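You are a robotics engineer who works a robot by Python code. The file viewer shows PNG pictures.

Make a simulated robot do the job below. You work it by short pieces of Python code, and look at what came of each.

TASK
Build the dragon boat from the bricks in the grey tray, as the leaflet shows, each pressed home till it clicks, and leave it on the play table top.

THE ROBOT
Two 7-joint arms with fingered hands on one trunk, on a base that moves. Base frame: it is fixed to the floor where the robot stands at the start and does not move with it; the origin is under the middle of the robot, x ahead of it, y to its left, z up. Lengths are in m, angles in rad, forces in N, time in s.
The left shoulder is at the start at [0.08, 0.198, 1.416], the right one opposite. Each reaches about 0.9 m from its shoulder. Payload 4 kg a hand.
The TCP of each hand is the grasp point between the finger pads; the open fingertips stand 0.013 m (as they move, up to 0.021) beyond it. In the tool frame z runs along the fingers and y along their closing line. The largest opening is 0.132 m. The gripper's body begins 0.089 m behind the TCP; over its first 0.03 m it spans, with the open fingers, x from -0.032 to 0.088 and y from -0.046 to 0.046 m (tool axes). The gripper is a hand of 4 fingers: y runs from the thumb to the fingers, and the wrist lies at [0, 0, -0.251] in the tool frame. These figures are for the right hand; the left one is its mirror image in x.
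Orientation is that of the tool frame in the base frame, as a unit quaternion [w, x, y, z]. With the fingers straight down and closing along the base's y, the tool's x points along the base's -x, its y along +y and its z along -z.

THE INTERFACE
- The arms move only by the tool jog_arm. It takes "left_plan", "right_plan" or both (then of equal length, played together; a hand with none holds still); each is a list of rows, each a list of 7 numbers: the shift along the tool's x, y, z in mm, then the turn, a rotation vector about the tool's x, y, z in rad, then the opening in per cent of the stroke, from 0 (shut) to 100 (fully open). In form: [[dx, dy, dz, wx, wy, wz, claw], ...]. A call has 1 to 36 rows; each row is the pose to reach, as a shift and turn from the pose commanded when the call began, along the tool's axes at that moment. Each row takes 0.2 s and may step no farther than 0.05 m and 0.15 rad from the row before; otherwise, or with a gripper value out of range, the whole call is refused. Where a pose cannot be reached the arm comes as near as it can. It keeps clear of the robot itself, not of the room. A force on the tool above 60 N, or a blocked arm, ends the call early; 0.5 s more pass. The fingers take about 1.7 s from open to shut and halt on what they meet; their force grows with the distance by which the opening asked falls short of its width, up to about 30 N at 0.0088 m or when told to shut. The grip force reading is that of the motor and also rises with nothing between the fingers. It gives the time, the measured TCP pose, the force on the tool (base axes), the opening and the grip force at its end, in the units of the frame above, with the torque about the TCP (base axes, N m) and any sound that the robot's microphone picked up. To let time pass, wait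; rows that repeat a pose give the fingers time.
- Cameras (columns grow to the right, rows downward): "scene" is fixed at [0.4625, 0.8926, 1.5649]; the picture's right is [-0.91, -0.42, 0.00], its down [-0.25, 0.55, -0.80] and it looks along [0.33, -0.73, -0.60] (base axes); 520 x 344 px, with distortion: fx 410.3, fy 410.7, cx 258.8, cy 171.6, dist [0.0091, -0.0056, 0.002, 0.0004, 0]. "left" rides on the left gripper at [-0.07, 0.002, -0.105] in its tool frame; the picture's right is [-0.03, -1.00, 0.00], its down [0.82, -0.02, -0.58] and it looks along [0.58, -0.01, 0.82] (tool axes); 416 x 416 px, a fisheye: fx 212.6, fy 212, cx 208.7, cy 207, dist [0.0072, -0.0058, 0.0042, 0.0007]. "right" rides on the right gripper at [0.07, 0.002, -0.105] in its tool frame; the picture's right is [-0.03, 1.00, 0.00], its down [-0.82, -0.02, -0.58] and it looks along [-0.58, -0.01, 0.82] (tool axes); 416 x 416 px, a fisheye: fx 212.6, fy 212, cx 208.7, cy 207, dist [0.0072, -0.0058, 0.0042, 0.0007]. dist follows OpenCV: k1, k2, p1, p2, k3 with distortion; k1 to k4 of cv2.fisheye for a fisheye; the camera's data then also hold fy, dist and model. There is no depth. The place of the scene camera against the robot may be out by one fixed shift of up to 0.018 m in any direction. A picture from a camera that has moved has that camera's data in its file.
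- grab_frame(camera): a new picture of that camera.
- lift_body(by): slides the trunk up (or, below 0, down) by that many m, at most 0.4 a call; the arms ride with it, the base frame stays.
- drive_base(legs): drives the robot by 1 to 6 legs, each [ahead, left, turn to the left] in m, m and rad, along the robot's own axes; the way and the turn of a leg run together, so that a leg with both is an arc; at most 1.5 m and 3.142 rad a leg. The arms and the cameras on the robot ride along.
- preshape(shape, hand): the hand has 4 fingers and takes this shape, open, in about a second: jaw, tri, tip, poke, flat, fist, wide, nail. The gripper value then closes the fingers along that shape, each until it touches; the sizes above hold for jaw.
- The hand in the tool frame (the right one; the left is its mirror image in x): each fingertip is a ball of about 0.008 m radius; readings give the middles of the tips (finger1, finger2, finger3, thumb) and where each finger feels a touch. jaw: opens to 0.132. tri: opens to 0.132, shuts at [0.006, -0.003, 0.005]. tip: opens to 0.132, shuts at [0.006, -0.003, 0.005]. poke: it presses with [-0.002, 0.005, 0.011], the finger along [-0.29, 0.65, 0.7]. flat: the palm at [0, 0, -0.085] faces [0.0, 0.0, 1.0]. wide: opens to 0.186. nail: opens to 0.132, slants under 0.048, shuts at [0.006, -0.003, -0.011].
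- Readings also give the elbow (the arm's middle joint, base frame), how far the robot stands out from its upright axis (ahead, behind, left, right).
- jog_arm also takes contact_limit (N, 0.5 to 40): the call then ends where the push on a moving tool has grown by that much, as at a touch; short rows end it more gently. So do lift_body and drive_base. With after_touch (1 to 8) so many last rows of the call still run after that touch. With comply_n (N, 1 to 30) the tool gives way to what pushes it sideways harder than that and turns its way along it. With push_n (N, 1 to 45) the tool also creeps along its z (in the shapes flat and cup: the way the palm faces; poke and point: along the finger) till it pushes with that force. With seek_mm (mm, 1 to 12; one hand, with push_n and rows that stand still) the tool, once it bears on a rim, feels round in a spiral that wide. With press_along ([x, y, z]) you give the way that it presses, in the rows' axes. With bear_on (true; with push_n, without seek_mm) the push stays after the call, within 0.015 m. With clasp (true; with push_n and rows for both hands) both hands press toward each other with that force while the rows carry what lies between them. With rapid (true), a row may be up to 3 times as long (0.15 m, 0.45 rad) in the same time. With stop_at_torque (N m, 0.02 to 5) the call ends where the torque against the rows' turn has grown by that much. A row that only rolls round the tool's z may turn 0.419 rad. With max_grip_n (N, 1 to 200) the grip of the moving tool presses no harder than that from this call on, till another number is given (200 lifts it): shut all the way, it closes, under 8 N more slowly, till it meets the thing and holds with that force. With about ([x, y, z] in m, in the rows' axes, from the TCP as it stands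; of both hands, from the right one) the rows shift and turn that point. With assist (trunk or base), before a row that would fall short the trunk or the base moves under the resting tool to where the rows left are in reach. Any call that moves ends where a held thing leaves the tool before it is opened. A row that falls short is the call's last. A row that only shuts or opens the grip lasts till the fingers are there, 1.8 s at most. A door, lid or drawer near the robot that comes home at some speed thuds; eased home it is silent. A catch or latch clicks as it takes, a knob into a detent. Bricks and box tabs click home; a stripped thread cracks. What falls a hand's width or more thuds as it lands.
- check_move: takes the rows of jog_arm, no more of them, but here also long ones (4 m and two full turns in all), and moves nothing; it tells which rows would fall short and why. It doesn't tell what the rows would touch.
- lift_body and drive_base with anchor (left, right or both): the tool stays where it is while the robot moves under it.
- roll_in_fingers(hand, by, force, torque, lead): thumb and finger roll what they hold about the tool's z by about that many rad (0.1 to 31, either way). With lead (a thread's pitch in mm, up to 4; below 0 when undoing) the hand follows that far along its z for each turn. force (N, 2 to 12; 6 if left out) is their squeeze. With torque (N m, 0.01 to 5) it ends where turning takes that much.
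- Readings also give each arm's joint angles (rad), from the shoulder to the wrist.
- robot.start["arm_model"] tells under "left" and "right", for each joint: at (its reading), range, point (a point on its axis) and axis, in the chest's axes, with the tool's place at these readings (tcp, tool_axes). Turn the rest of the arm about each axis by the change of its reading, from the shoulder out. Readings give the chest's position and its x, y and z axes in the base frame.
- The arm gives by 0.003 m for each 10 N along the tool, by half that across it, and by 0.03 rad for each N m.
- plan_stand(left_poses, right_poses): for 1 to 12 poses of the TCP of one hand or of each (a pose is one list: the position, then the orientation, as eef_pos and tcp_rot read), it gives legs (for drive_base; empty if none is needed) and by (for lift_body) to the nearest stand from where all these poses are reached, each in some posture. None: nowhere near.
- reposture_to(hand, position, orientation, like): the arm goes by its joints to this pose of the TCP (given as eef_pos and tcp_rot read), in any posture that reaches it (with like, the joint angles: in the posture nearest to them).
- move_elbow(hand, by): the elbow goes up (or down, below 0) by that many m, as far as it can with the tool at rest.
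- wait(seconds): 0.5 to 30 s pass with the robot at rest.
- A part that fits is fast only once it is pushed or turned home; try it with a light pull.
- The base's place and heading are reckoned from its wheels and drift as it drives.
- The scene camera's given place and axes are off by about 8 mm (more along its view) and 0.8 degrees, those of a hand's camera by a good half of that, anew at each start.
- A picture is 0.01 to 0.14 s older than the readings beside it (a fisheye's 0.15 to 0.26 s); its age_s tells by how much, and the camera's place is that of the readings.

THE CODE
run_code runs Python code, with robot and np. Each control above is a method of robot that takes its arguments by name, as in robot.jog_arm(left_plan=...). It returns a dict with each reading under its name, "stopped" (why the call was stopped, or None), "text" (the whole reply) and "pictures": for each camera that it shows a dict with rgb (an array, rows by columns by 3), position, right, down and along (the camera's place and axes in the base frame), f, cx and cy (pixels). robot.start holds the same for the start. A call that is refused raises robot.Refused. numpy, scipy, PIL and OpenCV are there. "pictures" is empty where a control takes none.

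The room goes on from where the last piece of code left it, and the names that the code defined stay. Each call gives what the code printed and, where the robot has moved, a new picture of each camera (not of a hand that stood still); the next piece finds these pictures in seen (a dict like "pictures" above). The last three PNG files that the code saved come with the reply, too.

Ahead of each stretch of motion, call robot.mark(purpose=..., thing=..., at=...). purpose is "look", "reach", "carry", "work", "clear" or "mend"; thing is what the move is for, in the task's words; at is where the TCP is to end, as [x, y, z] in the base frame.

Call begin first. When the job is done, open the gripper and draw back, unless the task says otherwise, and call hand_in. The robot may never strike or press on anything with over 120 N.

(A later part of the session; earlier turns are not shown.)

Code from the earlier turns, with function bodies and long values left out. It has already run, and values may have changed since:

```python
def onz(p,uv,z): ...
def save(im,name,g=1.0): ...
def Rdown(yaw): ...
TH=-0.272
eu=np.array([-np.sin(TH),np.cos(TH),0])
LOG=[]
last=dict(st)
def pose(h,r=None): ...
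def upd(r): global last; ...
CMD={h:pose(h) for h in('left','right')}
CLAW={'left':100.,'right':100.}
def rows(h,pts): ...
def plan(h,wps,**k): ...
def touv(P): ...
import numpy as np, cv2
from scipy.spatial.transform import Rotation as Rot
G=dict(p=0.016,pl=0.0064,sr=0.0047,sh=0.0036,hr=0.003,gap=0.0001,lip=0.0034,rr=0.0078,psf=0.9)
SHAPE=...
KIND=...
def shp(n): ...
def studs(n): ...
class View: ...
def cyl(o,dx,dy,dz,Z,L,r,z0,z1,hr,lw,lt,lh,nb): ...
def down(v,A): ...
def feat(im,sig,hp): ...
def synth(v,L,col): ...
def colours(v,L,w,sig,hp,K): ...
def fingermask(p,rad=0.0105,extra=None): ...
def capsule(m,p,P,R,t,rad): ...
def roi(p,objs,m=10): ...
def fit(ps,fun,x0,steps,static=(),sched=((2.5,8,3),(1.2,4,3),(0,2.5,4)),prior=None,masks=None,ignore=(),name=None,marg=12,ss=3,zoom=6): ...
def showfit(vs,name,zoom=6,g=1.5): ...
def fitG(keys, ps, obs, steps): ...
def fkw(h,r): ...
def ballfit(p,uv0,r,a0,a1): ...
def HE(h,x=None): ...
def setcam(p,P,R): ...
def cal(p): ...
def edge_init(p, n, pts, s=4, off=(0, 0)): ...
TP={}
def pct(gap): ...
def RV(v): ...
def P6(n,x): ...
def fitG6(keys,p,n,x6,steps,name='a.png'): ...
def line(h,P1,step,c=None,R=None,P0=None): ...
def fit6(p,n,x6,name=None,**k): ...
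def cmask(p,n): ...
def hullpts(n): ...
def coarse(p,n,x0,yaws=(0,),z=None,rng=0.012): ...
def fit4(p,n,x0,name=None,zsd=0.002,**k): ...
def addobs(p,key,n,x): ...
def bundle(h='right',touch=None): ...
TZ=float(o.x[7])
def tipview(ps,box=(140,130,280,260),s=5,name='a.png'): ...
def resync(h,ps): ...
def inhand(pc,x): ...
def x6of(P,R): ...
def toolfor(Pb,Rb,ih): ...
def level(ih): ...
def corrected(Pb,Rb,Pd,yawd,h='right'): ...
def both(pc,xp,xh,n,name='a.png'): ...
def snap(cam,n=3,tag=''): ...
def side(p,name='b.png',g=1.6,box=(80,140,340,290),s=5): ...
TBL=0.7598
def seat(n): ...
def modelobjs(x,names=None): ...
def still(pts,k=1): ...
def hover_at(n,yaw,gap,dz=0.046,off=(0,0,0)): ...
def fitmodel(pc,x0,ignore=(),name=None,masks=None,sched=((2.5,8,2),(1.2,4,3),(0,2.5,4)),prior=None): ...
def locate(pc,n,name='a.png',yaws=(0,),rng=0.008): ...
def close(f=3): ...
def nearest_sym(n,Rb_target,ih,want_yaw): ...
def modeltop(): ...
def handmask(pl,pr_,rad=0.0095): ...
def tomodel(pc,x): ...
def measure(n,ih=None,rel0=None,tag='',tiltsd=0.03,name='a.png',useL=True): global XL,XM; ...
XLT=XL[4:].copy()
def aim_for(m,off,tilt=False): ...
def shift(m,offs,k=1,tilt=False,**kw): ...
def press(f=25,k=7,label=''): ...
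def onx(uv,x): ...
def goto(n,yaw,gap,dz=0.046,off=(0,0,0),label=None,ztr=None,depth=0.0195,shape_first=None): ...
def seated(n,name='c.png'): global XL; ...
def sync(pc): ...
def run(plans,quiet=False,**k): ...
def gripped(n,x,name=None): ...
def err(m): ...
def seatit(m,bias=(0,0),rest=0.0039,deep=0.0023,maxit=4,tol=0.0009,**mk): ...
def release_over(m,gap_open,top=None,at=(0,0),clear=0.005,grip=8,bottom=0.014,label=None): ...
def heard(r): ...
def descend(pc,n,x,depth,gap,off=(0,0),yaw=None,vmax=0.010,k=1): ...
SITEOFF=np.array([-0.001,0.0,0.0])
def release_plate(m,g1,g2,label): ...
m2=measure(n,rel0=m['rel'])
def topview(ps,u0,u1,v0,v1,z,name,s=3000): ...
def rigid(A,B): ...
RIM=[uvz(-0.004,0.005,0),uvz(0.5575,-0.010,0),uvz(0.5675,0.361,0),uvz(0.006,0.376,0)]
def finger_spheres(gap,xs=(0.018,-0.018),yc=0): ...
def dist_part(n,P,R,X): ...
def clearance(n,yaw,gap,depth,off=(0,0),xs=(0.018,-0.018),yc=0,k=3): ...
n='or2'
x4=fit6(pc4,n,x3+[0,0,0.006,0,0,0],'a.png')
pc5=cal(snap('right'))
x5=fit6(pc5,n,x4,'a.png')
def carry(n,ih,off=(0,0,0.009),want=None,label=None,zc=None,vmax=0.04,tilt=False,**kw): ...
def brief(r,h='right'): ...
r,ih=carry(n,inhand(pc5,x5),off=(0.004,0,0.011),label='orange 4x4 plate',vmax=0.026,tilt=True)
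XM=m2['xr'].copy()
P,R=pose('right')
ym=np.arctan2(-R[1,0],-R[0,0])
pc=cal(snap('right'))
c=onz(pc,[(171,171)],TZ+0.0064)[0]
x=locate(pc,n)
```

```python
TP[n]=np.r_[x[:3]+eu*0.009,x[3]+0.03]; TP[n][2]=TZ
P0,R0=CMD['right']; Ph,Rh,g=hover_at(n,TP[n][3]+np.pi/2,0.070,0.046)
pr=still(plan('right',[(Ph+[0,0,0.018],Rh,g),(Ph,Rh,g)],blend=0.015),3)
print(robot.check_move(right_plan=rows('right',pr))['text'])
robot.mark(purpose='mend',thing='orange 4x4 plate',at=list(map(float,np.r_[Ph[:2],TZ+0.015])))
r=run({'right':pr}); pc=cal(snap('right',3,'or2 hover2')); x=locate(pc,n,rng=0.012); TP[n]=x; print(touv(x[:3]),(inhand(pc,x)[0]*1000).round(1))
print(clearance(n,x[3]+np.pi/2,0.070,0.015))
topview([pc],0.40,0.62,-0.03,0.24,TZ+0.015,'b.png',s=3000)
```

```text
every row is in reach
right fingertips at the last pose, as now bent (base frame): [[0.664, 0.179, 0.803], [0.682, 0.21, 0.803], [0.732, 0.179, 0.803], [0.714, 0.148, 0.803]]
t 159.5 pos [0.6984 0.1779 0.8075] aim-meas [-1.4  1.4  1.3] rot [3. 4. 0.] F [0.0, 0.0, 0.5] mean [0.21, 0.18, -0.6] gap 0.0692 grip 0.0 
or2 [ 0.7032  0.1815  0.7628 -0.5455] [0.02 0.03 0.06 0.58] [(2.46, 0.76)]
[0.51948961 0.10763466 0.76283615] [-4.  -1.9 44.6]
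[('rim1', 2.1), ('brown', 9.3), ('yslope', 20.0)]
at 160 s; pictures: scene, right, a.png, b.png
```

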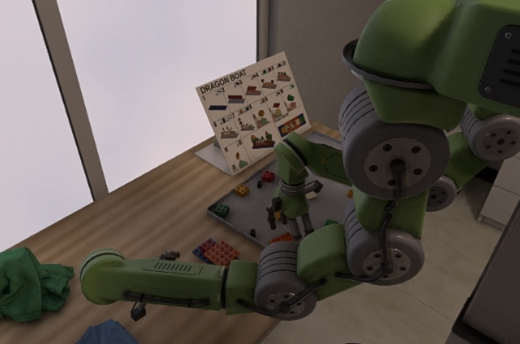

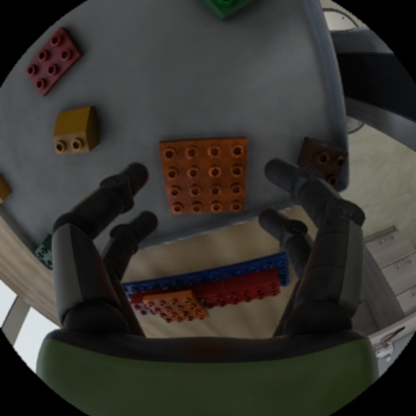

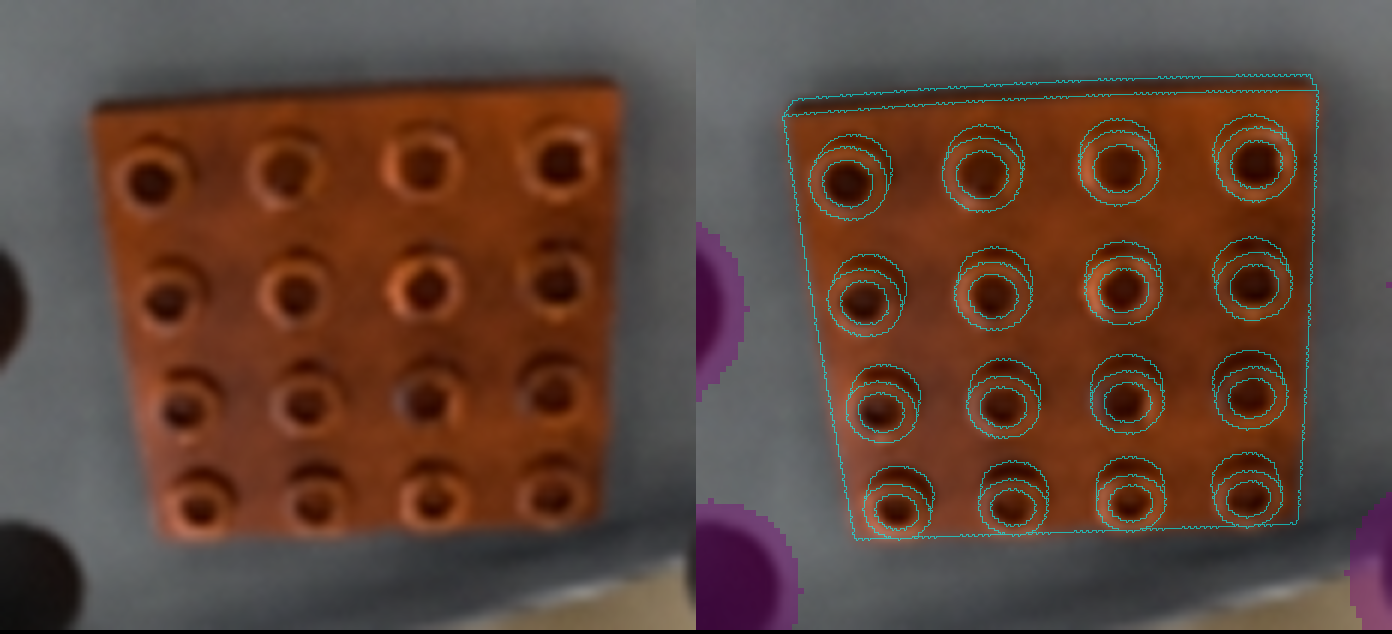

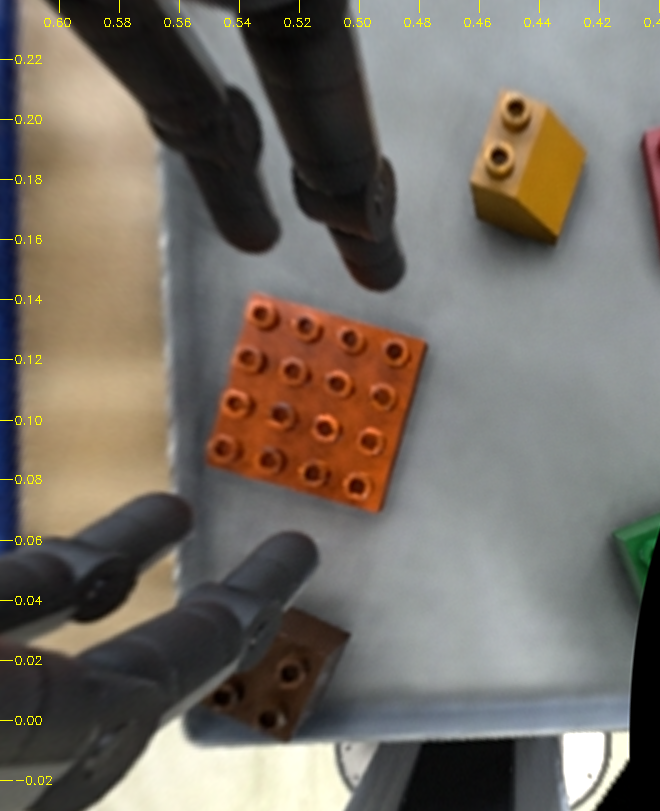

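```python
r=descend(pc,n,x,0.0153,0.070,off=(-0.001,0),k=3,vmax=0.008)
pc2=cal(snap('right')); x2=fit4(pc2,n,x); t=inhand(pc2,x2)[0]; print((t*1000).round(1))
assert abs(t[1])<0.0035 and abs(t[0])<0.004 and np.linalg.norm(r['right_mean force'])<4
P,R=CMD['right']; P1=P+R@np.array([0.7*(t[0]+0.0005),0.7*t[1],0]); P=P1-[0,0,max(0,t[2]-0.015)+0.0006]; g=pct(0.042)
r=run({'right':[(P1,R,pct(0.070)),(P,R,pct(0.063)),(P,R,pct(0.056)),(P,R,pct(0.049)),(P,R,g),(P,R,g),(P,R,g)]},max_grip_n=6.5); print(r['right_fingertips'])
pc3=cal(snap('right')); x3=fit6(pc3,n,np.r_[x2,0,0],'a.png'); print((inhand(pc3,x3)[0]*1000).round(1))
```

```text
t 161.4 pos [0.7021 0.1783 0.7789] aim-meas [-1.1  2.4  0.2] rot [ 3. -1.  1.] F [0.6, 0.2, -0.3] mean [-0.02, 0.02, -0.22] gap 0.0692 grip 0.1 
or2 [ 0.7031  0.1806  0.7626 -0.5436] [0.02 0.02 0.05 0.5 ] [(2.65, 0.74)]
[-1.2  0.9 15.9]
t 163.2 pos [0.7033 0.1808 0.7793] aim-meas [-2.6  0.7 -1.7] rot [ 3. -1.  1.] F [-0.1, 0.5, 4.7] mean [-0.57, -0.04, 3.5] gap 0.0571 grip 4.8 
   | right_touch: [[0.0182, 0.0313, 0.0086], [-0.0177, 0.0305, 0.0086], [-0.0178, -0.0313, 0.0089], [0.0182, -0.0315, 0.0092]]
[[0.0179, 0.0358, 0.0048], [-0.0177, 0.0361, 0.0053], [-0.0173, -0.0356, 0.0048], [0.0176, -0.0363, 0.006]]
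or2 [ 0.7039  0.1813  0.7627 -0.5432 -0.0019 -0.0123] [0.03 0.03 0.05 0.62 1.22 1.24] [(2.47, 0.78)]
[-0.2 -0.4 16.4]
at 163 s; pictures: scene, right, a.png
```

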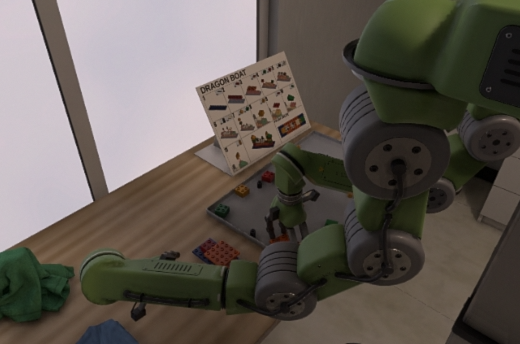

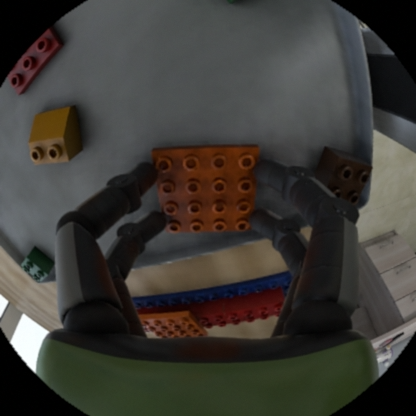

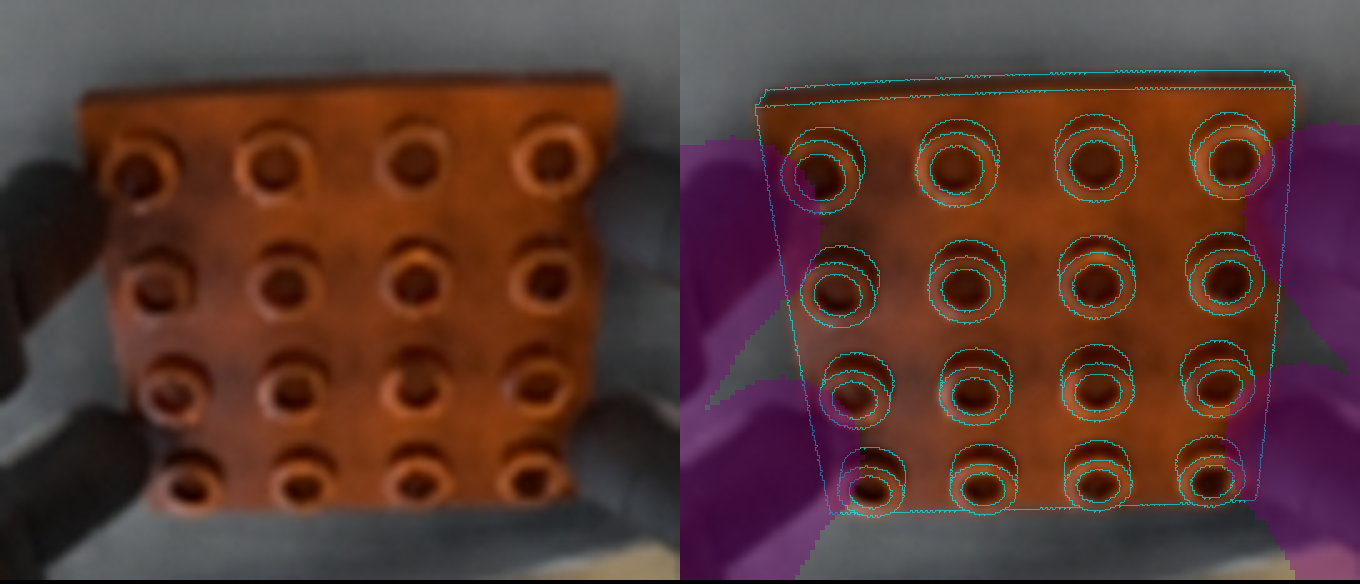

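```python
P,R=CMD['right']; P=P+[0,0,0.0009]; g=pct(0.038)
r=run({'right':[(P,R,g)]*4},max_grip_n=7.5); print(r['right_fingertips'])
pc3=cal(snap('right')); x3=fit6(pc3,n,x3,'a.png'); print((inhand(pc3,x3)[0]*1000).round(1))
```

```text
t 164.2 pos [0.7033 0.1808 0.7793] aim-meas [-2.6  0.7 -0.8] rot [ 3. -1.  1.] F [-1.0, -0.5, 3.9] mean [-0.69, -0.29, 3.8] gap 0.0571 grip 4.6 
   | right_touch: [[0.0183, 0.0306, 0.009], [-0.018, 0.0302, 0.0096], [-0.0181, -0.0327, 0.0092], [0.0181, -0.0321, 0.0087]]
[[0.0179, 0.0358, 0.0048], [-0.0177, 0.0361, 0.0053], [-0.0173, -0.0356, 0.0048], [0.0176, -0.0363, 0.006]]
or2 [ 7.039e-01  1.813e-01  7.626e-01 -5.423e-01 -6.000e-04 -1.070e-02] [0.02 0.03 0.05 0.6  1.22 1.22] [(2.41, 0.78)]
[-0.3 -0.3 16.4]
at 164 s; pictures: scene, a.png
```

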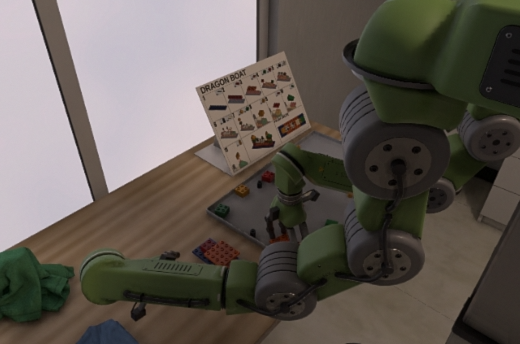

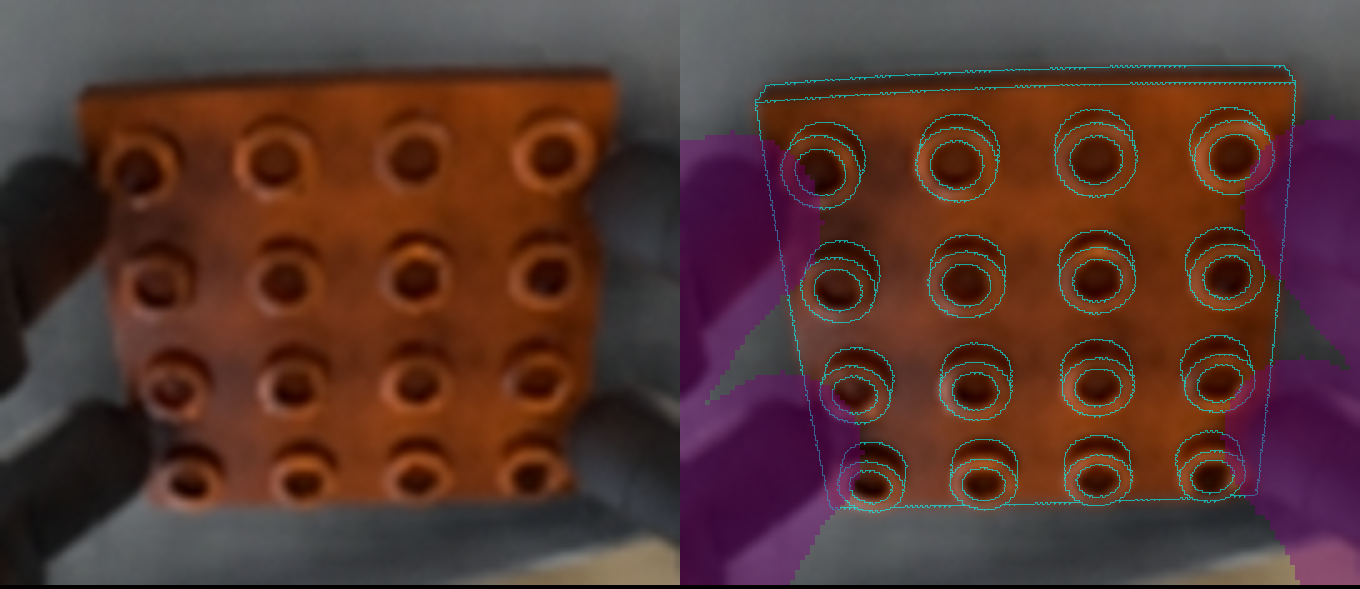

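```python
P,R=CMD['right']; P=P+[0,0,0.0012]
r=run({'right':[(P,R,g)]*5}); print(r['right_fingertips'])
pc3=cal(snap('right')); x3=fit6(pc3,n,x3,None); print((inhand(pc3,x3)[0]*1000).round(1))
```

```text
t 165.6 pos [0.7034 0.1813 0.7839] aim-meas [-2.7  0.2 -4.2] rot [2. 1. 1.] F [-0.6, -0.7, 8.7] mean [-1.19, -0.08, 6.82] gap 0.0485 grip 7.6 
   | right_touch: [[0.0154, 0.0308, 0.0133], [-0.0178, 0.0314, 0.0133], [-0.0162, -0.0317, 0.0129], [0.0207, -0.0267, 0.0093]]
[[0.0182, 0.0308, 0.0051], [-0.0181, 0.0322, 0.0043], [-0.0182, -0.0321, 0.0053], [0.0178, -0.0298, 0.0043]]
or2 [ 0.7037  0.1816  0.7633 -0.5425  0.0045 -0.0116] [0.03 0.04 0.06 0.69 1.42 1.6 ] [(2.51, 0.73)]
[ 0.5 -0.1 19.4]
at 166 s; pictures: scene, right
```

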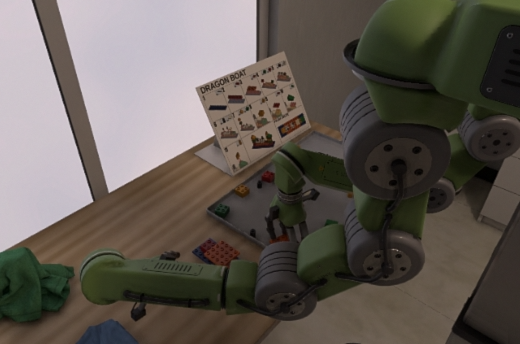

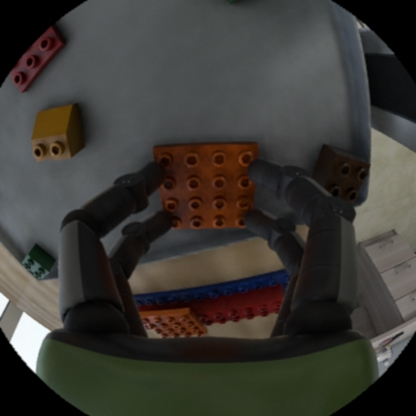

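```python
P,R=CMD['right']; P=P-[0,0,0.006]
r=run({'right':[(P+[0,0,0.003],R,g)]+[(P,R,g)]*4}); print(r['right_fingertips'])
pc3=cal(snap('right')); x3=fit6(pc3,n,x3,'a.png'); print((inhand(pc3,x3)[0]*1000).round(1))
```

```text
t 166.6 pos [0.7034 0.1814 0.7837] aim-meas [ -2.7   0.1 -10. ] rot [-1.  2.  1.] F [-2.5, 0.9, 19.2] mean [-1.98, 0.42, 19.39] gap 0.0483 grip 7.2 
   | right_touch: [[0.0158, 0.0315, 0.0131], [-0.0187, 0.0317, 0.0127], [-0.0201, -0.0319, 0.013], [0.0211, -0.027, 0.0075]]
[[0.018, 0.031, 0.0044], [-0.0181, 0.0322, 0.0043], [-0.0182, -0.0321, 0.0053], [0.0178, -0.0298, 0.0043]]
or2 [ 0.7044  0.1808  0.7631 -0.5445  0.0082 -0.0122] [0.03 0.04 0.06 0.72 1.55 1.6 ] [(2.47, 0.73)]
[ 0.5 -0.5 19.5]
at 167 s; pictures: scene, a.png
```

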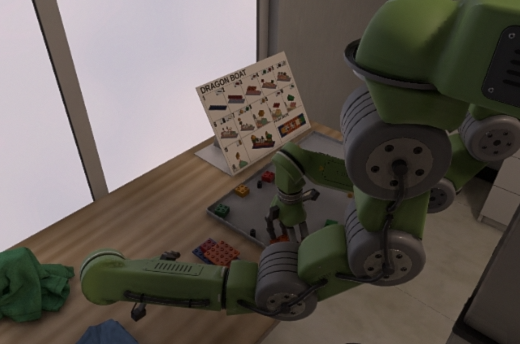

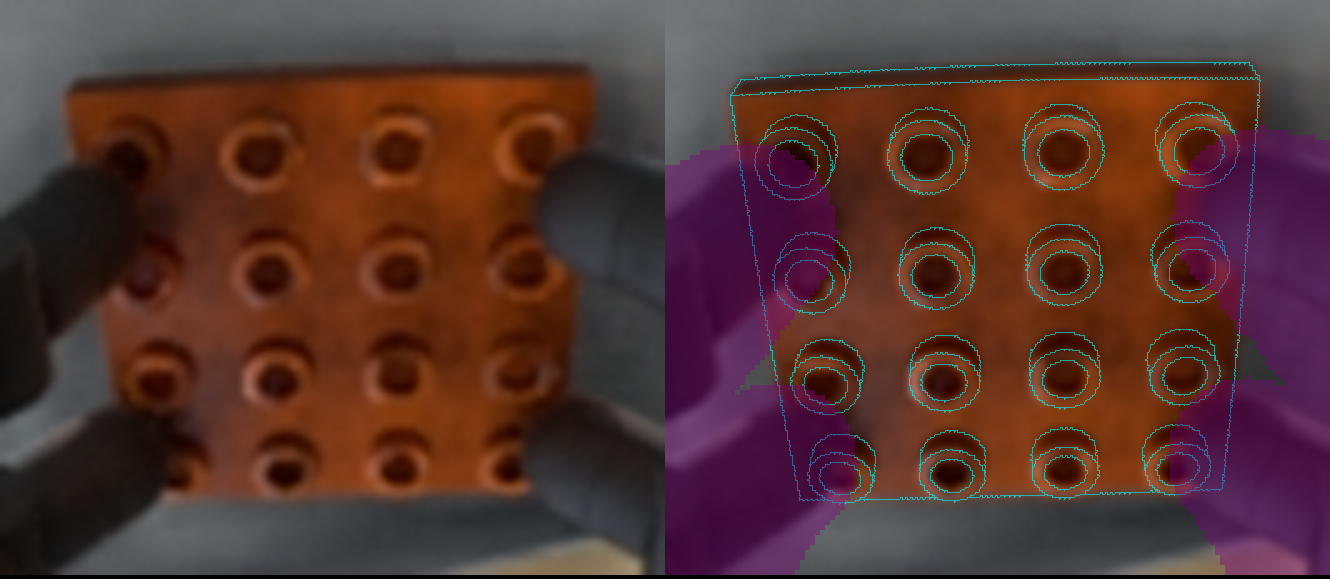

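```python
import inspect
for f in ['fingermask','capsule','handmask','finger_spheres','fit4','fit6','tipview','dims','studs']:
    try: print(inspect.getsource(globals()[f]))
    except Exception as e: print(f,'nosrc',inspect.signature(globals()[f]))
print(G,SHAPE,KIND)
print(last['text'])
pc=cal(snap('right',3,'or2 held')); save(cv2.resize(pc['rgb'],None,fx=2.5,fy=2.5,interpolation=cv2.INTER_CUBIC),'a.png',1.2)
```

```text
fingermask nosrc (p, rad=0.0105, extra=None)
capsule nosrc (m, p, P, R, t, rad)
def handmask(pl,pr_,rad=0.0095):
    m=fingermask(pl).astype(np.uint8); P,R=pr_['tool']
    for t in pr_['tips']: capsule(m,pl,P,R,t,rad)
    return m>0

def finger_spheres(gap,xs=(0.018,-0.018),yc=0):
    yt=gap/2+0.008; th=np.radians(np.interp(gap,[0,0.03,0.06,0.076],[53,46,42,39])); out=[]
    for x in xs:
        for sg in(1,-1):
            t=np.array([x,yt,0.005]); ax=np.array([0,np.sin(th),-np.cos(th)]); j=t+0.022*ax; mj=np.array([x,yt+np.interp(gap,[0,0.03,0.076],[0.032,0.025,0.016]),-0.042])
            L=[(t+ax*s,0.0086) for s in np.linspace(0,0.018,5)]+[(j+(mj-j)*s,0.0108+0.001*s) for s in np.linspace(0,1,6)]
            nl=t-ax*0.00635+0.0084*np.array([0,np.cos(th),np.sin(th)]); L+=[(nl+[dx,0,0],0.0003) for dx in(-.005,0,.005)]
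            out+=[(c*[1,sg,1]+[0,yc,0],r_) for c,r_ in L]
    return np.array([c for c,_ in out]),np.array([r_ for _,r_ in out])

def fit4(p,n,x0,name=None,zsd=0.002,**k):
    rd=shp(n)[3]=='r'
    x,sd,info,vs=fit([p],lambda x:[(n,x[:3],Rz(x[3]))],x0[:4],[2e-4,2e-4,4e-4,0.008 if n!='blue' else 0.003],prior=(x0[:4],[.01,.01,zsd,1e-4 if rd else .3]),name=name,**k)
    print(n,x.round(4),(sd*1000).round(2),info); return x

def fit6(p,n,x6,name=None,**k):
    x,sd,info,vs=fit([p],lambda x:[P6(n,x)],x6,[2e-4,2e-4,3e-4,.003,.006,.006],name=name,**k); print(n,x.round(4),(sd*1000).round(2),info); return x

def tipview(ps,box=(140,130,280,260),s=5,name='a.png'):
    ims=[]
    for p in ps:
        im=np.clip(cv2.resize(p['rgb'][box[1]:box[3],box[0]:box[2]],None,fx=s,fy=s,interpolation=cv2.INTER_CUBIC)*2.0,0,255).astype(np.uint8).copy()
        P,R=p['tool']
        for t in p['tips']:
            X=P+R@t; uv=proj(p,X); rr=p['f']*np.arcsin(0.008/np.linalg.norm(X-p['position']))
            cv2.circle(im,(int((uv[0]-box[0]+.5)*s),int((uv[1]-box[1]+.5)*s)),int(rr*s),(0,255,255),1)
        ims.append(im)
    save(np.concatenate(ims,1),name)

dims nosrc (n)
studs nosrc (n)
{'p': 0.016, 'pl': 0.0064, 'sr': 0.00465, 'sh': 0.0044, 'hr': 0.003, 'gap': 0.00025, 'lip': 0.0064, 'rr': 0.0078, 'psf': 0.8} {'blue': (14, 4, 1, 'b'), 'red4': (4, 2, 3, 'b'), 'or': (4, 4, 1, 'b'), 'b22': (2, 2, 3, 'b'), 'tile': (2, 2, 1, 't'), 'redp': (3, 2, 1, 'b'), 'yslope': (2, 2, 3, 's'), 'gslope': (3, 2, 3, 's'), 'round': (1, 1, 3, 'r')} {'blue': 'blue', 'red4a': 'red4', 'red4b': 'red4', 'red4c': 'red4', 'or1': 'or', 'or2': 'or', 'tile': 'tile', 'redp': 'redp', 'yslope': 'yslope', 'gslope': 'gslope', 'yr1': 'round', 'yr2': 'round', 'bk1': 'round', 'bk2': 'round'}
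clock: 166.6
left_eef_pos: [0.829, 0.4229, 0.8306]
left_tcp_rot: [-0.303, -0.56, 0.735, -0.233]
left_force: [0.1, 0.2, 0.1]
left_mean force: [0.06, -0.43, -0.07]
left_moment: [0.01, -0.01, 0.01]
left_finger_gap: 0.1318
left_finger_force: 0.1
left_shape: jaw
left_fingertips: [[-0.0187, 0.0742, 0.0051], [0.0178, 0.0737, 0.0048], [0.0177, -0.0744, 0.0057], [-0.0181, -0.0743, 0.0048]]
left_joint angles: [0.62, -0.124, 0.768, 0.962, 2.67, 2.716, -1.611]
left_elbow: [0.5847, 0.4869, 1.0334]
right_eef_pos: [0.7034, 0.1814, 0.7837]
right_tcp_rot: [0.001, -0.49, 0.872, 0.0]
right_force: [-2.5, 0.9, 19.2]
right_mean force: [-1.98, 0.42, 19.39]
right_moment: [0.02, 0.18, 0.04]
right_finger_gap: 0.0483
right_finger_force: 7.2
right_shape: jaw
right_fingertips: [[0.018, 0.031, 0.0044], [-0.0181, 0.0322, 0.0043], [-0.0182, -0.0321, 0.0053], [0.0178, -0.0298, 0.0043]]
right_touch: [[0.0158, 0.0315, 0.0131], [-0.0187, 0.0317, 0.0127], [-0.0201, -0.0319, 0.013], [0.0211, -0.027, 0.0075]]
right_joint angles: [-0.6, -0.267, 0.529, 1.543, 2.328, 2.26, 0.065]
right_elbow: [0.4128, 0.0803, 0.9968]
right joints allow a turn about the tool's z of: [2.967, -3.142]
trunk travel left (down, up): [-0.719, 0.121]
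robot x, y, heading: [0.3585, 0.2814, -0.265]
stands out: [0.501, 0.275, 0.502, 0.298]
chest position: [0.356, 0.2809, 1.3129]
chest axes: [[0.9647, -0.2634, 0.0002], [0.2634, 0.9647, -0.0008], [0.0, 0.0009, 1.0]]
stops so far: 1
at 167 s; pictures: a.png
```

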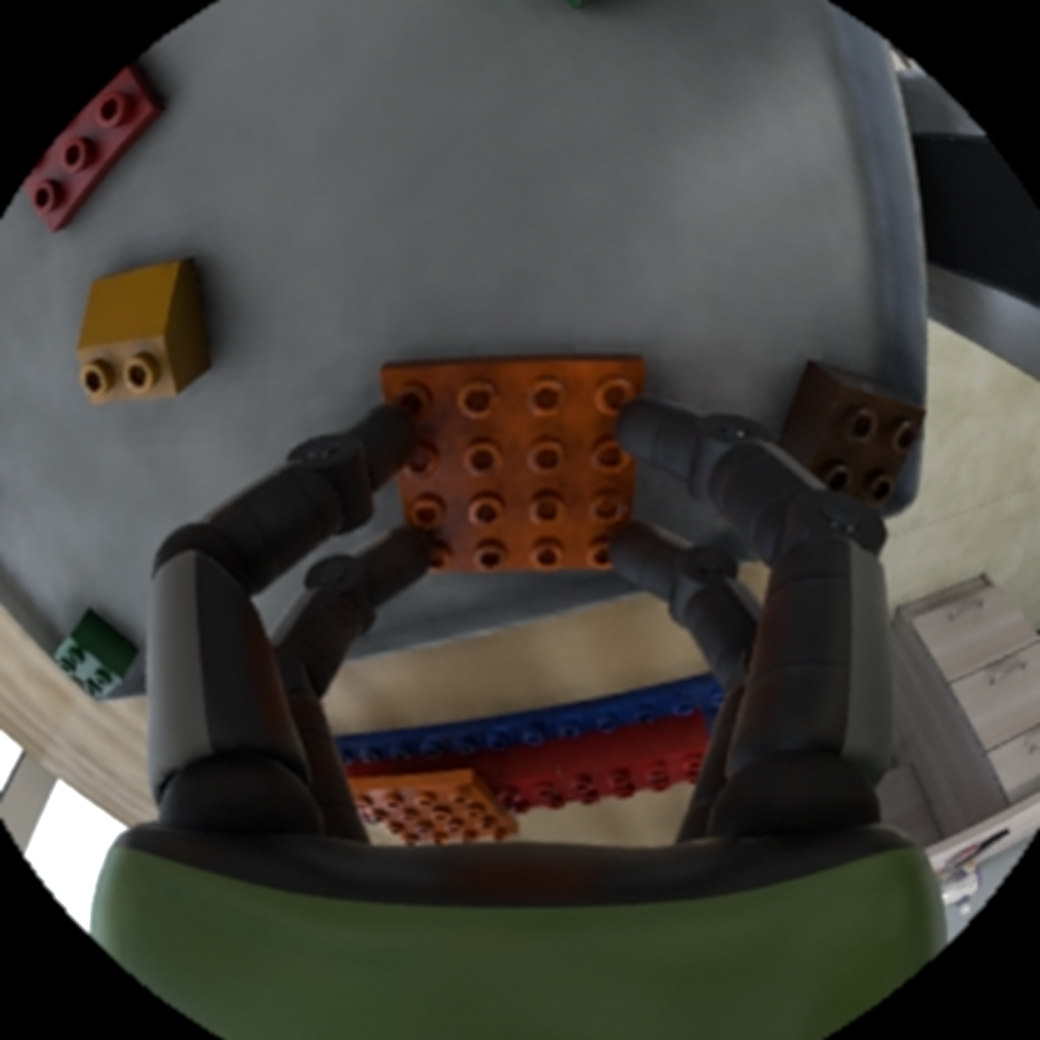

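```python
print(len(LOG), type(LOG[-1]))
for i,r in list(enumerate(LOG))[-34:]:
    if 'right_fingertips' not in r: continue
    t=np.array(r['right_fingertips'])*1000
    print(i,r['clock'],np.round(r['right_eef_pos'],4),'Fz',r['right_force'][2],'gap',r['right_finger_gap'],'grip',r['right_finger_force'],'tipy',t[:,1].round(1),'tipz',t[:,2].round(1))
    if 'right_touch' in r and r['right_touch'] is not None: print('        touch',[None if q is None else (np.array(q)*1000).round(1).tolist() for q in r['right_touch']])
```

```text
88 <class 'dict'>
54 105.6 [0.7351 0.3229 0.7871] Fz 2.3 gap 0.0276 grip 2.7 tipy [ 21.9  22.1 -21.4 -22.3] tipz [4.9 4.8 5.3 5.2]
        touch [[18.2, 16.5, 5.6], [-17.7, 16.0, 4.4], [-18.0, -15.9, 4.0], [18.8, -14.4, 5.8]]
55 106.7 [0.7349 0.3245 0.7863] Fz 6.0 gap 0.028 grip 3.1 tipy [ 21.9  22.1 -21.4 -22.3] tipz [4.9 4.8 5.3 5.2]
        touch [[17.7, 16.6, 4.5], [-18.4, 15.3, 4.9], [-17.9, -15.5, 5.1], [18.9, -15.9, 4.7]]
56 109.8 [0.7343 0.3238 0.8128] Fz -0.4 gap 0.0098 grip 0.0 tipy [ 15.6  15.1 -17.1 -10.9] tipz [4.9 5.4 5.6 6.4]
57 111.6 [0.7359 0.3257 0.8044] Fz 32.3 gap 0.0 grip 8.4 tipy [ 6.4  2.8 -7.7 -3.5] tipz [4.9 5.2 4.  5.2]
        touch [None, None, None, [20.9, -3.2, 9.9]]
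58 115.7 [ 0.6184 -0.0252  0.8035] Fz 0.4 gap 0.0753 grip 0.0 tipy [ 46.1  46.6 -45.6 -46.5] tipz [5.2 5.4 5.1 4.6]
59 116.4 [ 0.6184 -0.0251  0.8035] Fz 0.1 gap 0.0551 grip 6.7 tipy [ 32.4  33.  -33.  -35.7] tipz [3.4 3.6 4.3 4.2]
60 118.5 [ 0.62   -0.0254  0.8014] Fz -0.9 gap 0.0721 grip 0.0 tipy [ 44.2  44.2 -44.  -44. ] tipz [5.  6.1 4.8 5.2]
61 120.4 [ 0.6193 -0.031   0.7781] Fz 1.0 gap 0.0717 grip 0.1 tipy [ 44.2  43.6 -44.  -44. ] tipz [5.  4.9 4.8 5.2]
62 122.5 [ 0.6192 -0.0305  0.7782] Fz 2.3 gap 0.0548 grip 1.2 tipy [ 35.3  35.4 -34.9 -34.6] tipz [5.2 5.  5.  5.3]
        touch [[18.0, 31.8, 7.6], [-18.9, 31.9, 9.1], [-18.0, -32.6, 8.9], [17.1, -31.5, 8.7]]
63 124.0 [ 0.6206 -0.0309  0.7849] Fz 0.5 gap 0.0572 grip 0.1 tipy [ 35.8  35.9 -35.7 -37.1] tipz [5.2 5.5 5.1 6.3]
64 125.3 [ 0.6235 -0.0242  0.7791] Fz -0.6 gap 0.0648 grip 0.1 tipy [ 41.3  40.9 -40.3 -39.6] tipz [5.1 4.6 5.1 4.5]
65 126.5 [ 0.6228 -0.0246  0.7815] Fz 2.5 gap 0.0543 grip 2.0 tipy [ 35.1  35.  -35.1 -35.1] tipz [4.8 5.4 5.5 4.4]
        touch [[18.4, 30.8, 10.0], [-17.1, 31.7, 10.4], [-18.4, -29.9, 9.7], [18.8, -29.9, 10.4]]
66 128.1 [ 0.623  -0.0249  0.787 ] Fz 0.3 gap 0.0522 grip 0.2 tipy [ 34.5  34.4 -34.9 -34.4] tipz [5.6 5.6 6.1 5.8]
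67 129.6 [ 0.6205 -0.0301  0.7803] Fz 0.8 gap 0.0669 grip 0.1 tipy [ 42.3  42.2 -42.  -41.9] tipz [4.8 5.2 5.4 4.9]
68 131.3 [ 0.6218 -0.0307  0.7812] Fz 8.2 gap 0.0486 grip 4.6 tipy [ 30.9  31.4 -32.7 -30.1] tipz [5.2 4.2 4.9 4. ]
        touch [[15.9, 31.5, 13.5], [-22.5, 30.9, 12.8], [-14.8, -31.9, 12.7], [19.0, -31.2, 10.9]]
69 133.0 [ 0.6193 -0.0313  0.7868] Fz -0.4 gap 0.0473 grip 4.6 tipy [ 30.   30.8 -32.7 -29. ] tipz [4.7 4.2 4.9 4.7]
        touch [[14.1, 29.2, 12.1], [-23.4, 30.0, 13.2], [-17.4, -34.2, 14.1], [19.0, -28.1, 8.2]]
70 137.0 [0.8284 0.3005 0.8138] Fz -0.4 gap 0.0469 grip 4.3 tipy [ 30.   30.6 -32.7 -29. ] tipz [4.7 4.5 4.9 4.7]
        touch [[14.2, 29.6, 13.1], [-22.9, 30.0, 13.5], [-15.9, -34.1, 13.9], [21.1, -30.0, 11.6]]
71 138.1 [0.8287 0.3    0.8091] Fz 0.1 gap 0.0469 grip 4.6 tipy [ 30.   30.6 -32.7 -29. ] tipz [4.7 4.5 4.9 4.7]
        touch [[14.9, 29.2, 12.8], [-22.9, 30.4, 13.3], [-16.0, -33.5, 13.4], [21.8, -30.3, 11.2]]
72 139.2 [0.8296 0.3018 0.8064] Fz 0.8 gap 0.0469 grip 4.7 tipy [ 30.   30.6 -32.7 -29. ] tipz [4.7 4.5 4.9 4.7]
        touch [[14.0, 29.0, 12.6], [-22.9, 30.2, 13.3], [-16.1, -34.0, 13.7], [21.0, -30.0, 10.4]]
73 141.9 [0.8268 0.2994 0.8191] Fz 0.1 gap 0.0204 grip 0.0 tipy [ 17.4  17.6 -19.3 -17.8] tipz [5.4 5.4 5.9 5.1]
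74 144.4 [0.8286 0.2995 0.8076] Fz 31.7 gap 0.0 grip 7.7 tipy [ 4.1  4.7 -6.6 -7. ] tipz [5.2 4.8 3.8 4.9]
75 145.6 [0.8288 0.2997 0.8073] Fz 43.2 gap 0.0 grip 8.2 tipy [ 3.9  2.4 -6.6 -6.6] tipz [3.1 3.9 3.8 4. ]
        touch [None, None, None, [19.9, -6.1, 10.3]]
76 148.0 [0.6854 0.1606 0.8065] Fz -0.4 gap 0.0692 grip 0.1 tipy [ 42.8  42.  -42.6 -43.3] tipz [4.8 4.6 5.7 4.4]
77 149.7 [0.6826 0.1595 0.7798] Fz -0.8 gap 0.0693 grip 0.1 tipy [ 42.8  42.  -42.6 -43.3] tipz [4.8 4.6 5.7 4.4]
78 151.8 [0.6843 0.1629 0.7795] Fz 4.1 gap 0.0556 grip 4.1 tipy [ 35.3  34.9 -36.4 -35.1] tipz [5.1 4.3 5.7 4.7]
        touch [[18.0, 30.8, 9.7], [-17.9, 31.2, 9.5], [-18.2, -32.4, 9.2], [17.4, -32.2, 10.0]]
79 153.1 [0.6841 0.1623 0.7919] Fz 0.0 gap 0.0462 grip 4.5 tipy [ 27.5  31.2 -33.  -29.2] tipz [3.8 4.9 5.3 3.7]
        touch [[21.6, 26.2, 12.5], [-20.0, 31.3, 13.3], [-17.1, -32.0, 13.0], [20.6, -27.5, 10.7]]
80 154.1 [0.6844 0.1619 0.792 ] Fz -0.7 gap 0.0462 grip 4.6 tipy [ 27.5  31.2 -33.  -29.2] tipz [3.8 4.9 5.3 3.7]
        touch [[23.0, 26.8, 13.4], [-20.3, 31.5, 13.0], [-17.4, -31.8, 13.2], [19.9, -26.9, 12.7]]
81 155.7 [0.7047 0.2063 0.8387] Fz 0.4 gap 0.0433 grip 0.0 tipy [ 29.2  30.  -29.6 -30.4] tipz [5.2 5.5 4.5 4.8]
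82 159.5 [0.6984 0.1779 0.8075] Fz 0.5 gap 0.0692 grip 0.0 tipy [ 42.3  41.8 -43.4 -43.5] tipz [4.7 4.4 5.  5.6]
83 161.4 [0.7021 0.1783 0.7789] Fz -0.3 gap 0.0692 grip 0.1 tipy [ 42.3  41.8 -43.4 -43.5] tipz [4.7 4.4 5.  5.6]
84 163.2 [0.7033 0.1808 0.7793] Fz 4.7 gap 0.0571 grip 4.8 tipy [ 35.8  36.1 -35.6 -36.3] tipz [4.8 5.3 4.8 6. ]
        touch [[18.2, 31.3, 8.6], [-17.7, 30.5, 8.6], [-17.8, -31.3, 8.9], [18.2, -31.5, 9.2]]
85 164.2 [0.7033 0.1808 0.7793] Fz 3.9 gap 0.0571 grip 4.6 tipy [ 35.8  36.1 -35.6 -36.3] tipz [4.8 5.3 4.8 6. ]
        touch [[18.3, 30.6, 9.0], [-18.0, 30.2, 9.6], [-18.1, -32.7, 9.2], [18.1, -32.1, 8.7]]
86 165.6 [0.7034 0.1813 0.7839] Fz 8.7 gap 0.0485 grip 7.6 tipy [ 30.8  32.2 -32.1 -29.8] tipz [5.1 4.3 5.3 4.3]
        touch [[15.4, 30.8, 13.3], [-17.8, 31.4, 13.3], [-16.2, -31.7, 12.9], [20.7, -26.7, 9.3]]
87 166.6 [0.7034 0.1814 0.7837] Fz 19.2 gap 0.0483 grip 7.2 tipy [ 31.   32.2 -32.1 -29.8] tipz [4.4 4.3 5.3 4.3]
        touch [[15.8, 31.5, 13.1], [-18.7, 31.7, 12.7], [-20.1, -31.9, 13.0], [21.1, -27.0, 7.5]]
at 167 s; pictures: none, as the robot has not moved
```

```python
P0,R0=CMD['right']; Pm,Rm=pose('right'); c=CLAW['right']
robot.mark(purpose='mend',thing='orange 4x4 plate',at=list(map(float,Pm)))
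z=np.array([0,0,1.])
Pu=np.r_[Pm[:2],P0[2]+0.0092]
pts=[(P0+(Pu-P0)*0.5,R0,c),(Pu,R0,c),(Pu+z*0.0005,R0,pct(0.054)),(Pu+z*0.0005,R0,pct(0.062)),(Pu,R0,pct(0.069)),(Pu,R0,pct(0.069)),(Pu,R0,pct(0.069))]
r=run({'right':pts})
pc=cal(snap('right',3,'or2 regrip'))
x=fit6(pc,'or2',np.r_[x3[:4],0,0],'a.png',prior=(np.r_[x3[:4],0,0],[.01,.01,.003,.2,.02,.02]))
ih=inhand(pc,x); print((ih[0]*1000).round(1), Rot.from_matrix(ih[1]).as_euler('xyz'))
```

```text
t 168.9 pos [0.703  0.1796 0.7829] aim-meas [0.4 1.8 0. ] rot [ 0.  0. -2.] F [-0.1, 0.9, 0.5] mean [0.02, -0.3, -0.06] gap 0.0682 grip 0.2 
or2 [ 0.7041  0.1789  0.7636 -0.5487  0.0038 -0.0127] [0.02 0.03 0.05 0.59 1.18 1.26] [(2.56, 0.76)]
[ 1.1 -0.6 20.2] [-3.13001824  0.00865753 -1.56762625]
at 169 s; pictures: scene, right, a.png
```

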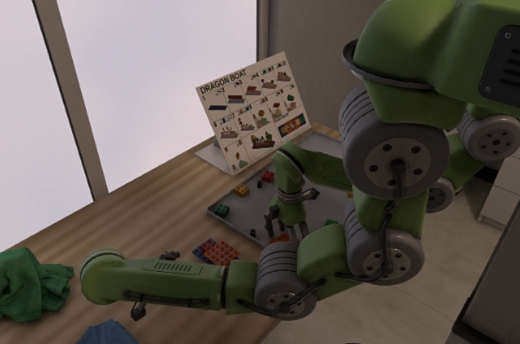

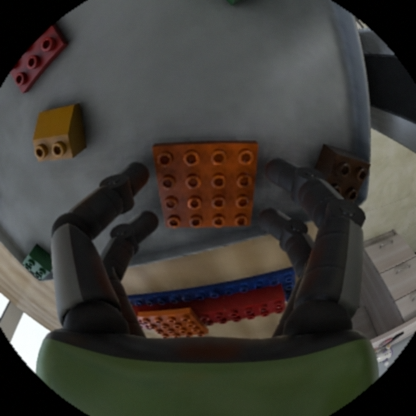

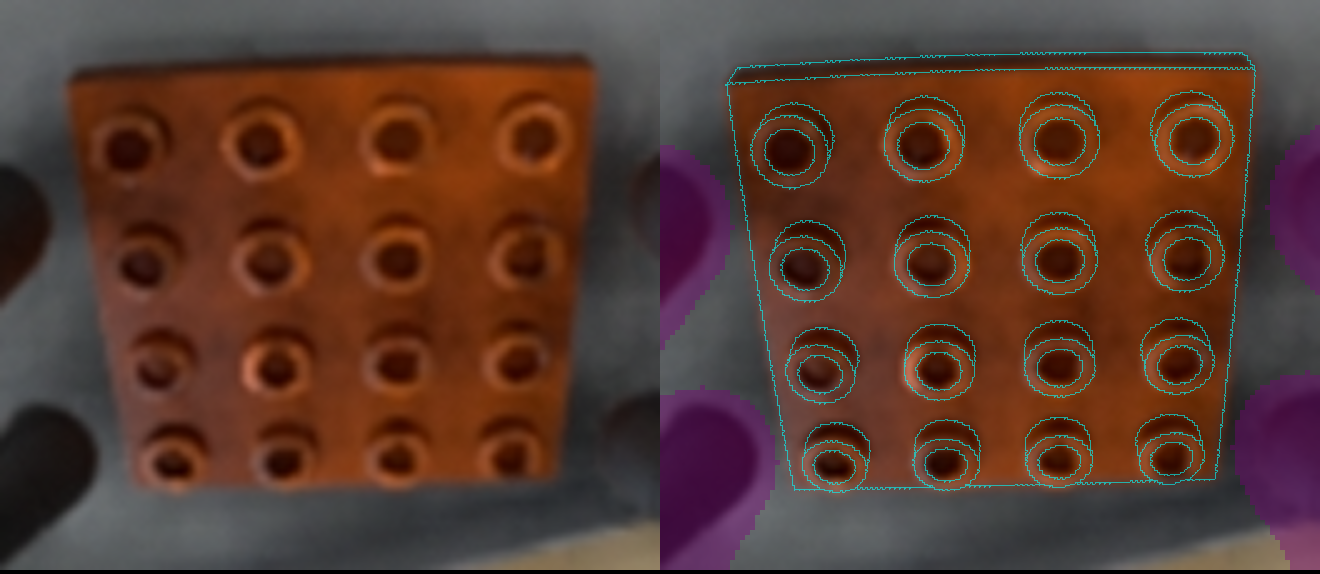

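```python
P0,R0=CMD['right']; c=CLAW['right']
Pn=P0+R0@np.array([0.0008,-0.0004,0.0058])
r=run({'right':still([(P0+(Pn-P0)*0.6,R0,c),(Pn,R0,c)],2)})
pc=cal(snap('right',3,'or2 regrip down'))
x=fit6(pc,'or2',x,None,prior=(np.r_[x[:4],0,0],[.01,.01,.003,.2,.01,.01]))
ih=inhand(pc,x); print((ih[0]*1000).round(1), Rot.from_matrix(ih[1]).as_euler('xyz'))
```

```text
t 170.0 pos [0.7044 0.179  0.7779] aim-meas [-1.1  1.5 -0.8] rot [2. 1. 1.] F [0.2, -0.5, 2.9] mean [-0.4, -0.46, 3.41] gap 0.0683 grip 0.1 
or2 [ 0.7044  0.1797  0.7626 -0.5507  0.004  -0.0122] [0.02 0.03 0.05 0.58 1.12 1.21] [(2.38, 0.75)]
[ 0.6  1.1 15. ] [-3.13117698  0.0068215  -1.56697274]
at 170 s; pictures: scene, right
```

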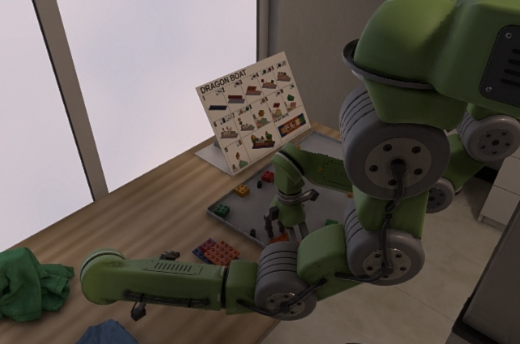

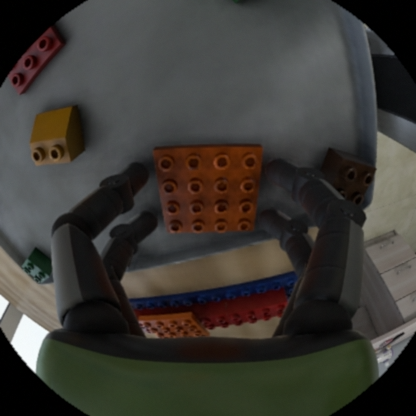

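```python
P0,R0=CMD['right']
r=run({'right':[(P0,R0,pct(g_)) for g_ in (0.062,0.056,0.050,0.044,0.040,0.040,0.040)]},max_grip_n=8)
print(r['right_fingertips'])
pc=cal(snap('right',3,'or2 regrip closed'))
x=fit6(pc,'or2',x,'a.png',prior=(np.r_[x[:4],0,0],[.01,.01,.003,.2,.02,.02]))
ih=inhand(pc,x); print((ih[0]*1000).round(1), Rot.from_matrix(ih[1]).as_euler('xyz'))
```

```text
t 171.7 pos [0.7046 0.1796 0.7804] aim-meas [-1.3  0.9 -3.3] rot [3. 2. 1.] F [-2.6, -0.7, 9.0] mean [-1.28, -0.08, 6.83] gap 0.0476 grip 8.0 
   | right_touch: [[0.0208, 0.0318, 0.0116], [-0.0167, 0.0326, 0.0129], [-0.0203, -0.0316, 0.0122], [0.0181, -0.0293, 0.0104]]
[[0.0186, 0.0319, 0.0045], [-0.0179, 0.0319, 0.0056], [-0.0179, -0.0315, 0.005], [0.018, -0.0288, 0.0041]]
or2 [ 0.7046  0.1797  0.7634 -0.5569  0.0023 -0.0149] [0.03 0.04 0.06 0.65 1.45 1.48] [(2.45, 0.74)]
[ 0.7  0.1 16.8] [-3.1300977   0.0087124  -1.56094457]
at 172 s; pictures: scene, right, a.png
```

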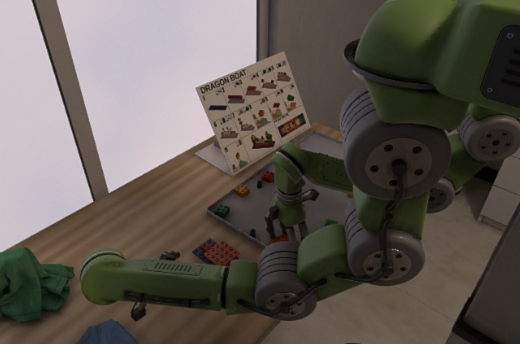

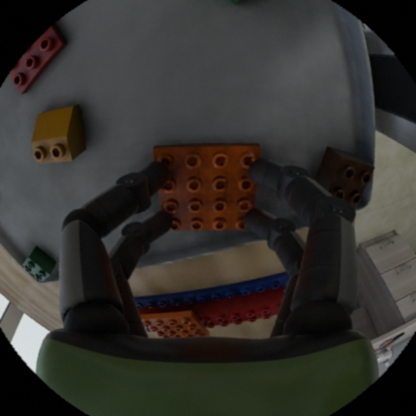

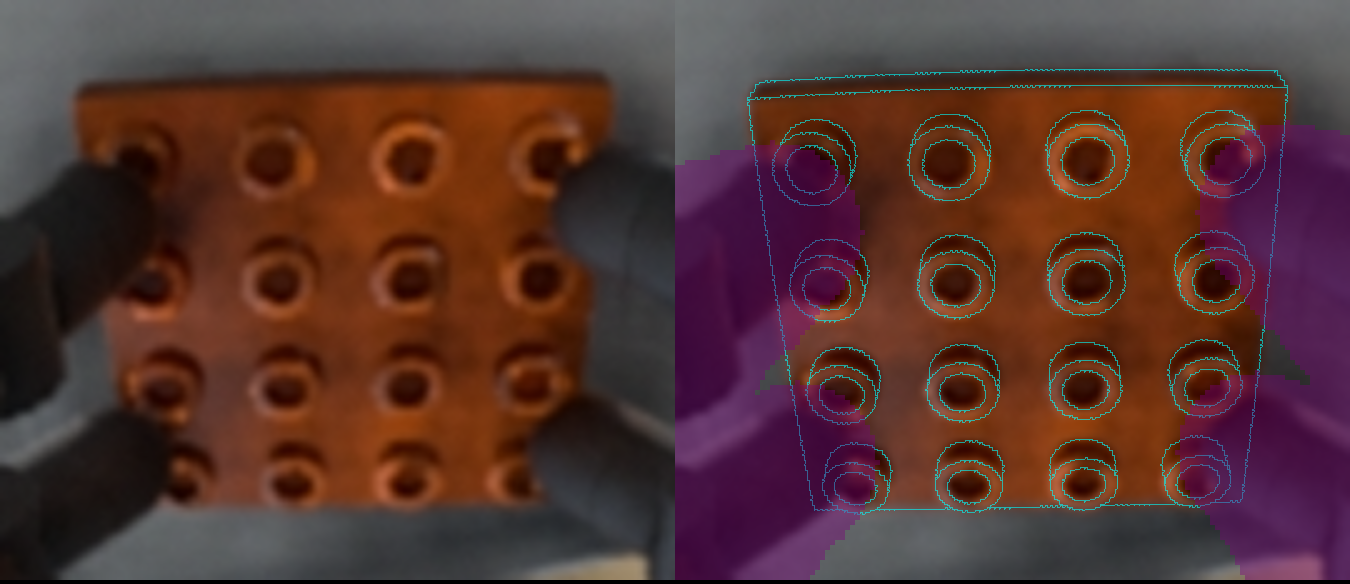

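```python
P0,R0=CMD['right']; c=CLAW['right']
robot.mark(purpose='carry',thing='orange 4x4 plate',at=[0.77,0.315,0.803])
r=run({'right':still([(P0+z*d,R0,c) for d in (0.002,0.004,0.007,0.011,0.015)],2)})
print(r['right_fingertips'])
pc=cal(snap('right',3,'or2 lifted'))
x0=np.r_[x[:2],x[2]+0.010,x[3],0,0]
xh=fit6(pc,'or2',x0,'a.png',prior=(x0,[.01,.01,.01,.2,.05,.05]))
ih=inhand(pc,xh); print((ih[0]*1000).round(1), Rot.from_matrix(ih[1]).as_euler('xyz'))
```

```text
t 173.3 pos [0.7042 0.1808 0.7925] aim-meas [-0.9 -0.3 -0.4] rot [2. 1. 3.] F [0.7, 0.5, 0.1] mean [-0.06, -0.42, -0.08] gap 0.0473 grip 8.4 
   | right_touch: [[0.0202, 0.0311, 0.0125], [-0.0174, 0.0315, 0.0127], [-0.0197, -0.0326, 0.013], [0.0181, -0.0309, 0.0128]]
[[0.0181, 0.0297, 0.0042], [-0.0182, 0.0313, 0.0053], [-0.0178, -0.0325, 0.0048], [0.019, -0.0299, 0.005]]
or2 [ 0.705   0.1797  0.7763 -0.5537  0.0104 -0.004 ] [0.03 0.04 0.07 0.74 1.6  1.68] [(2.5, 0.7)]
[ 0.9 -0.7 17. ] [-3.12951103 -0.00314252 -1.56496706]
at 173 s; pictures: scene, right, a.png
```

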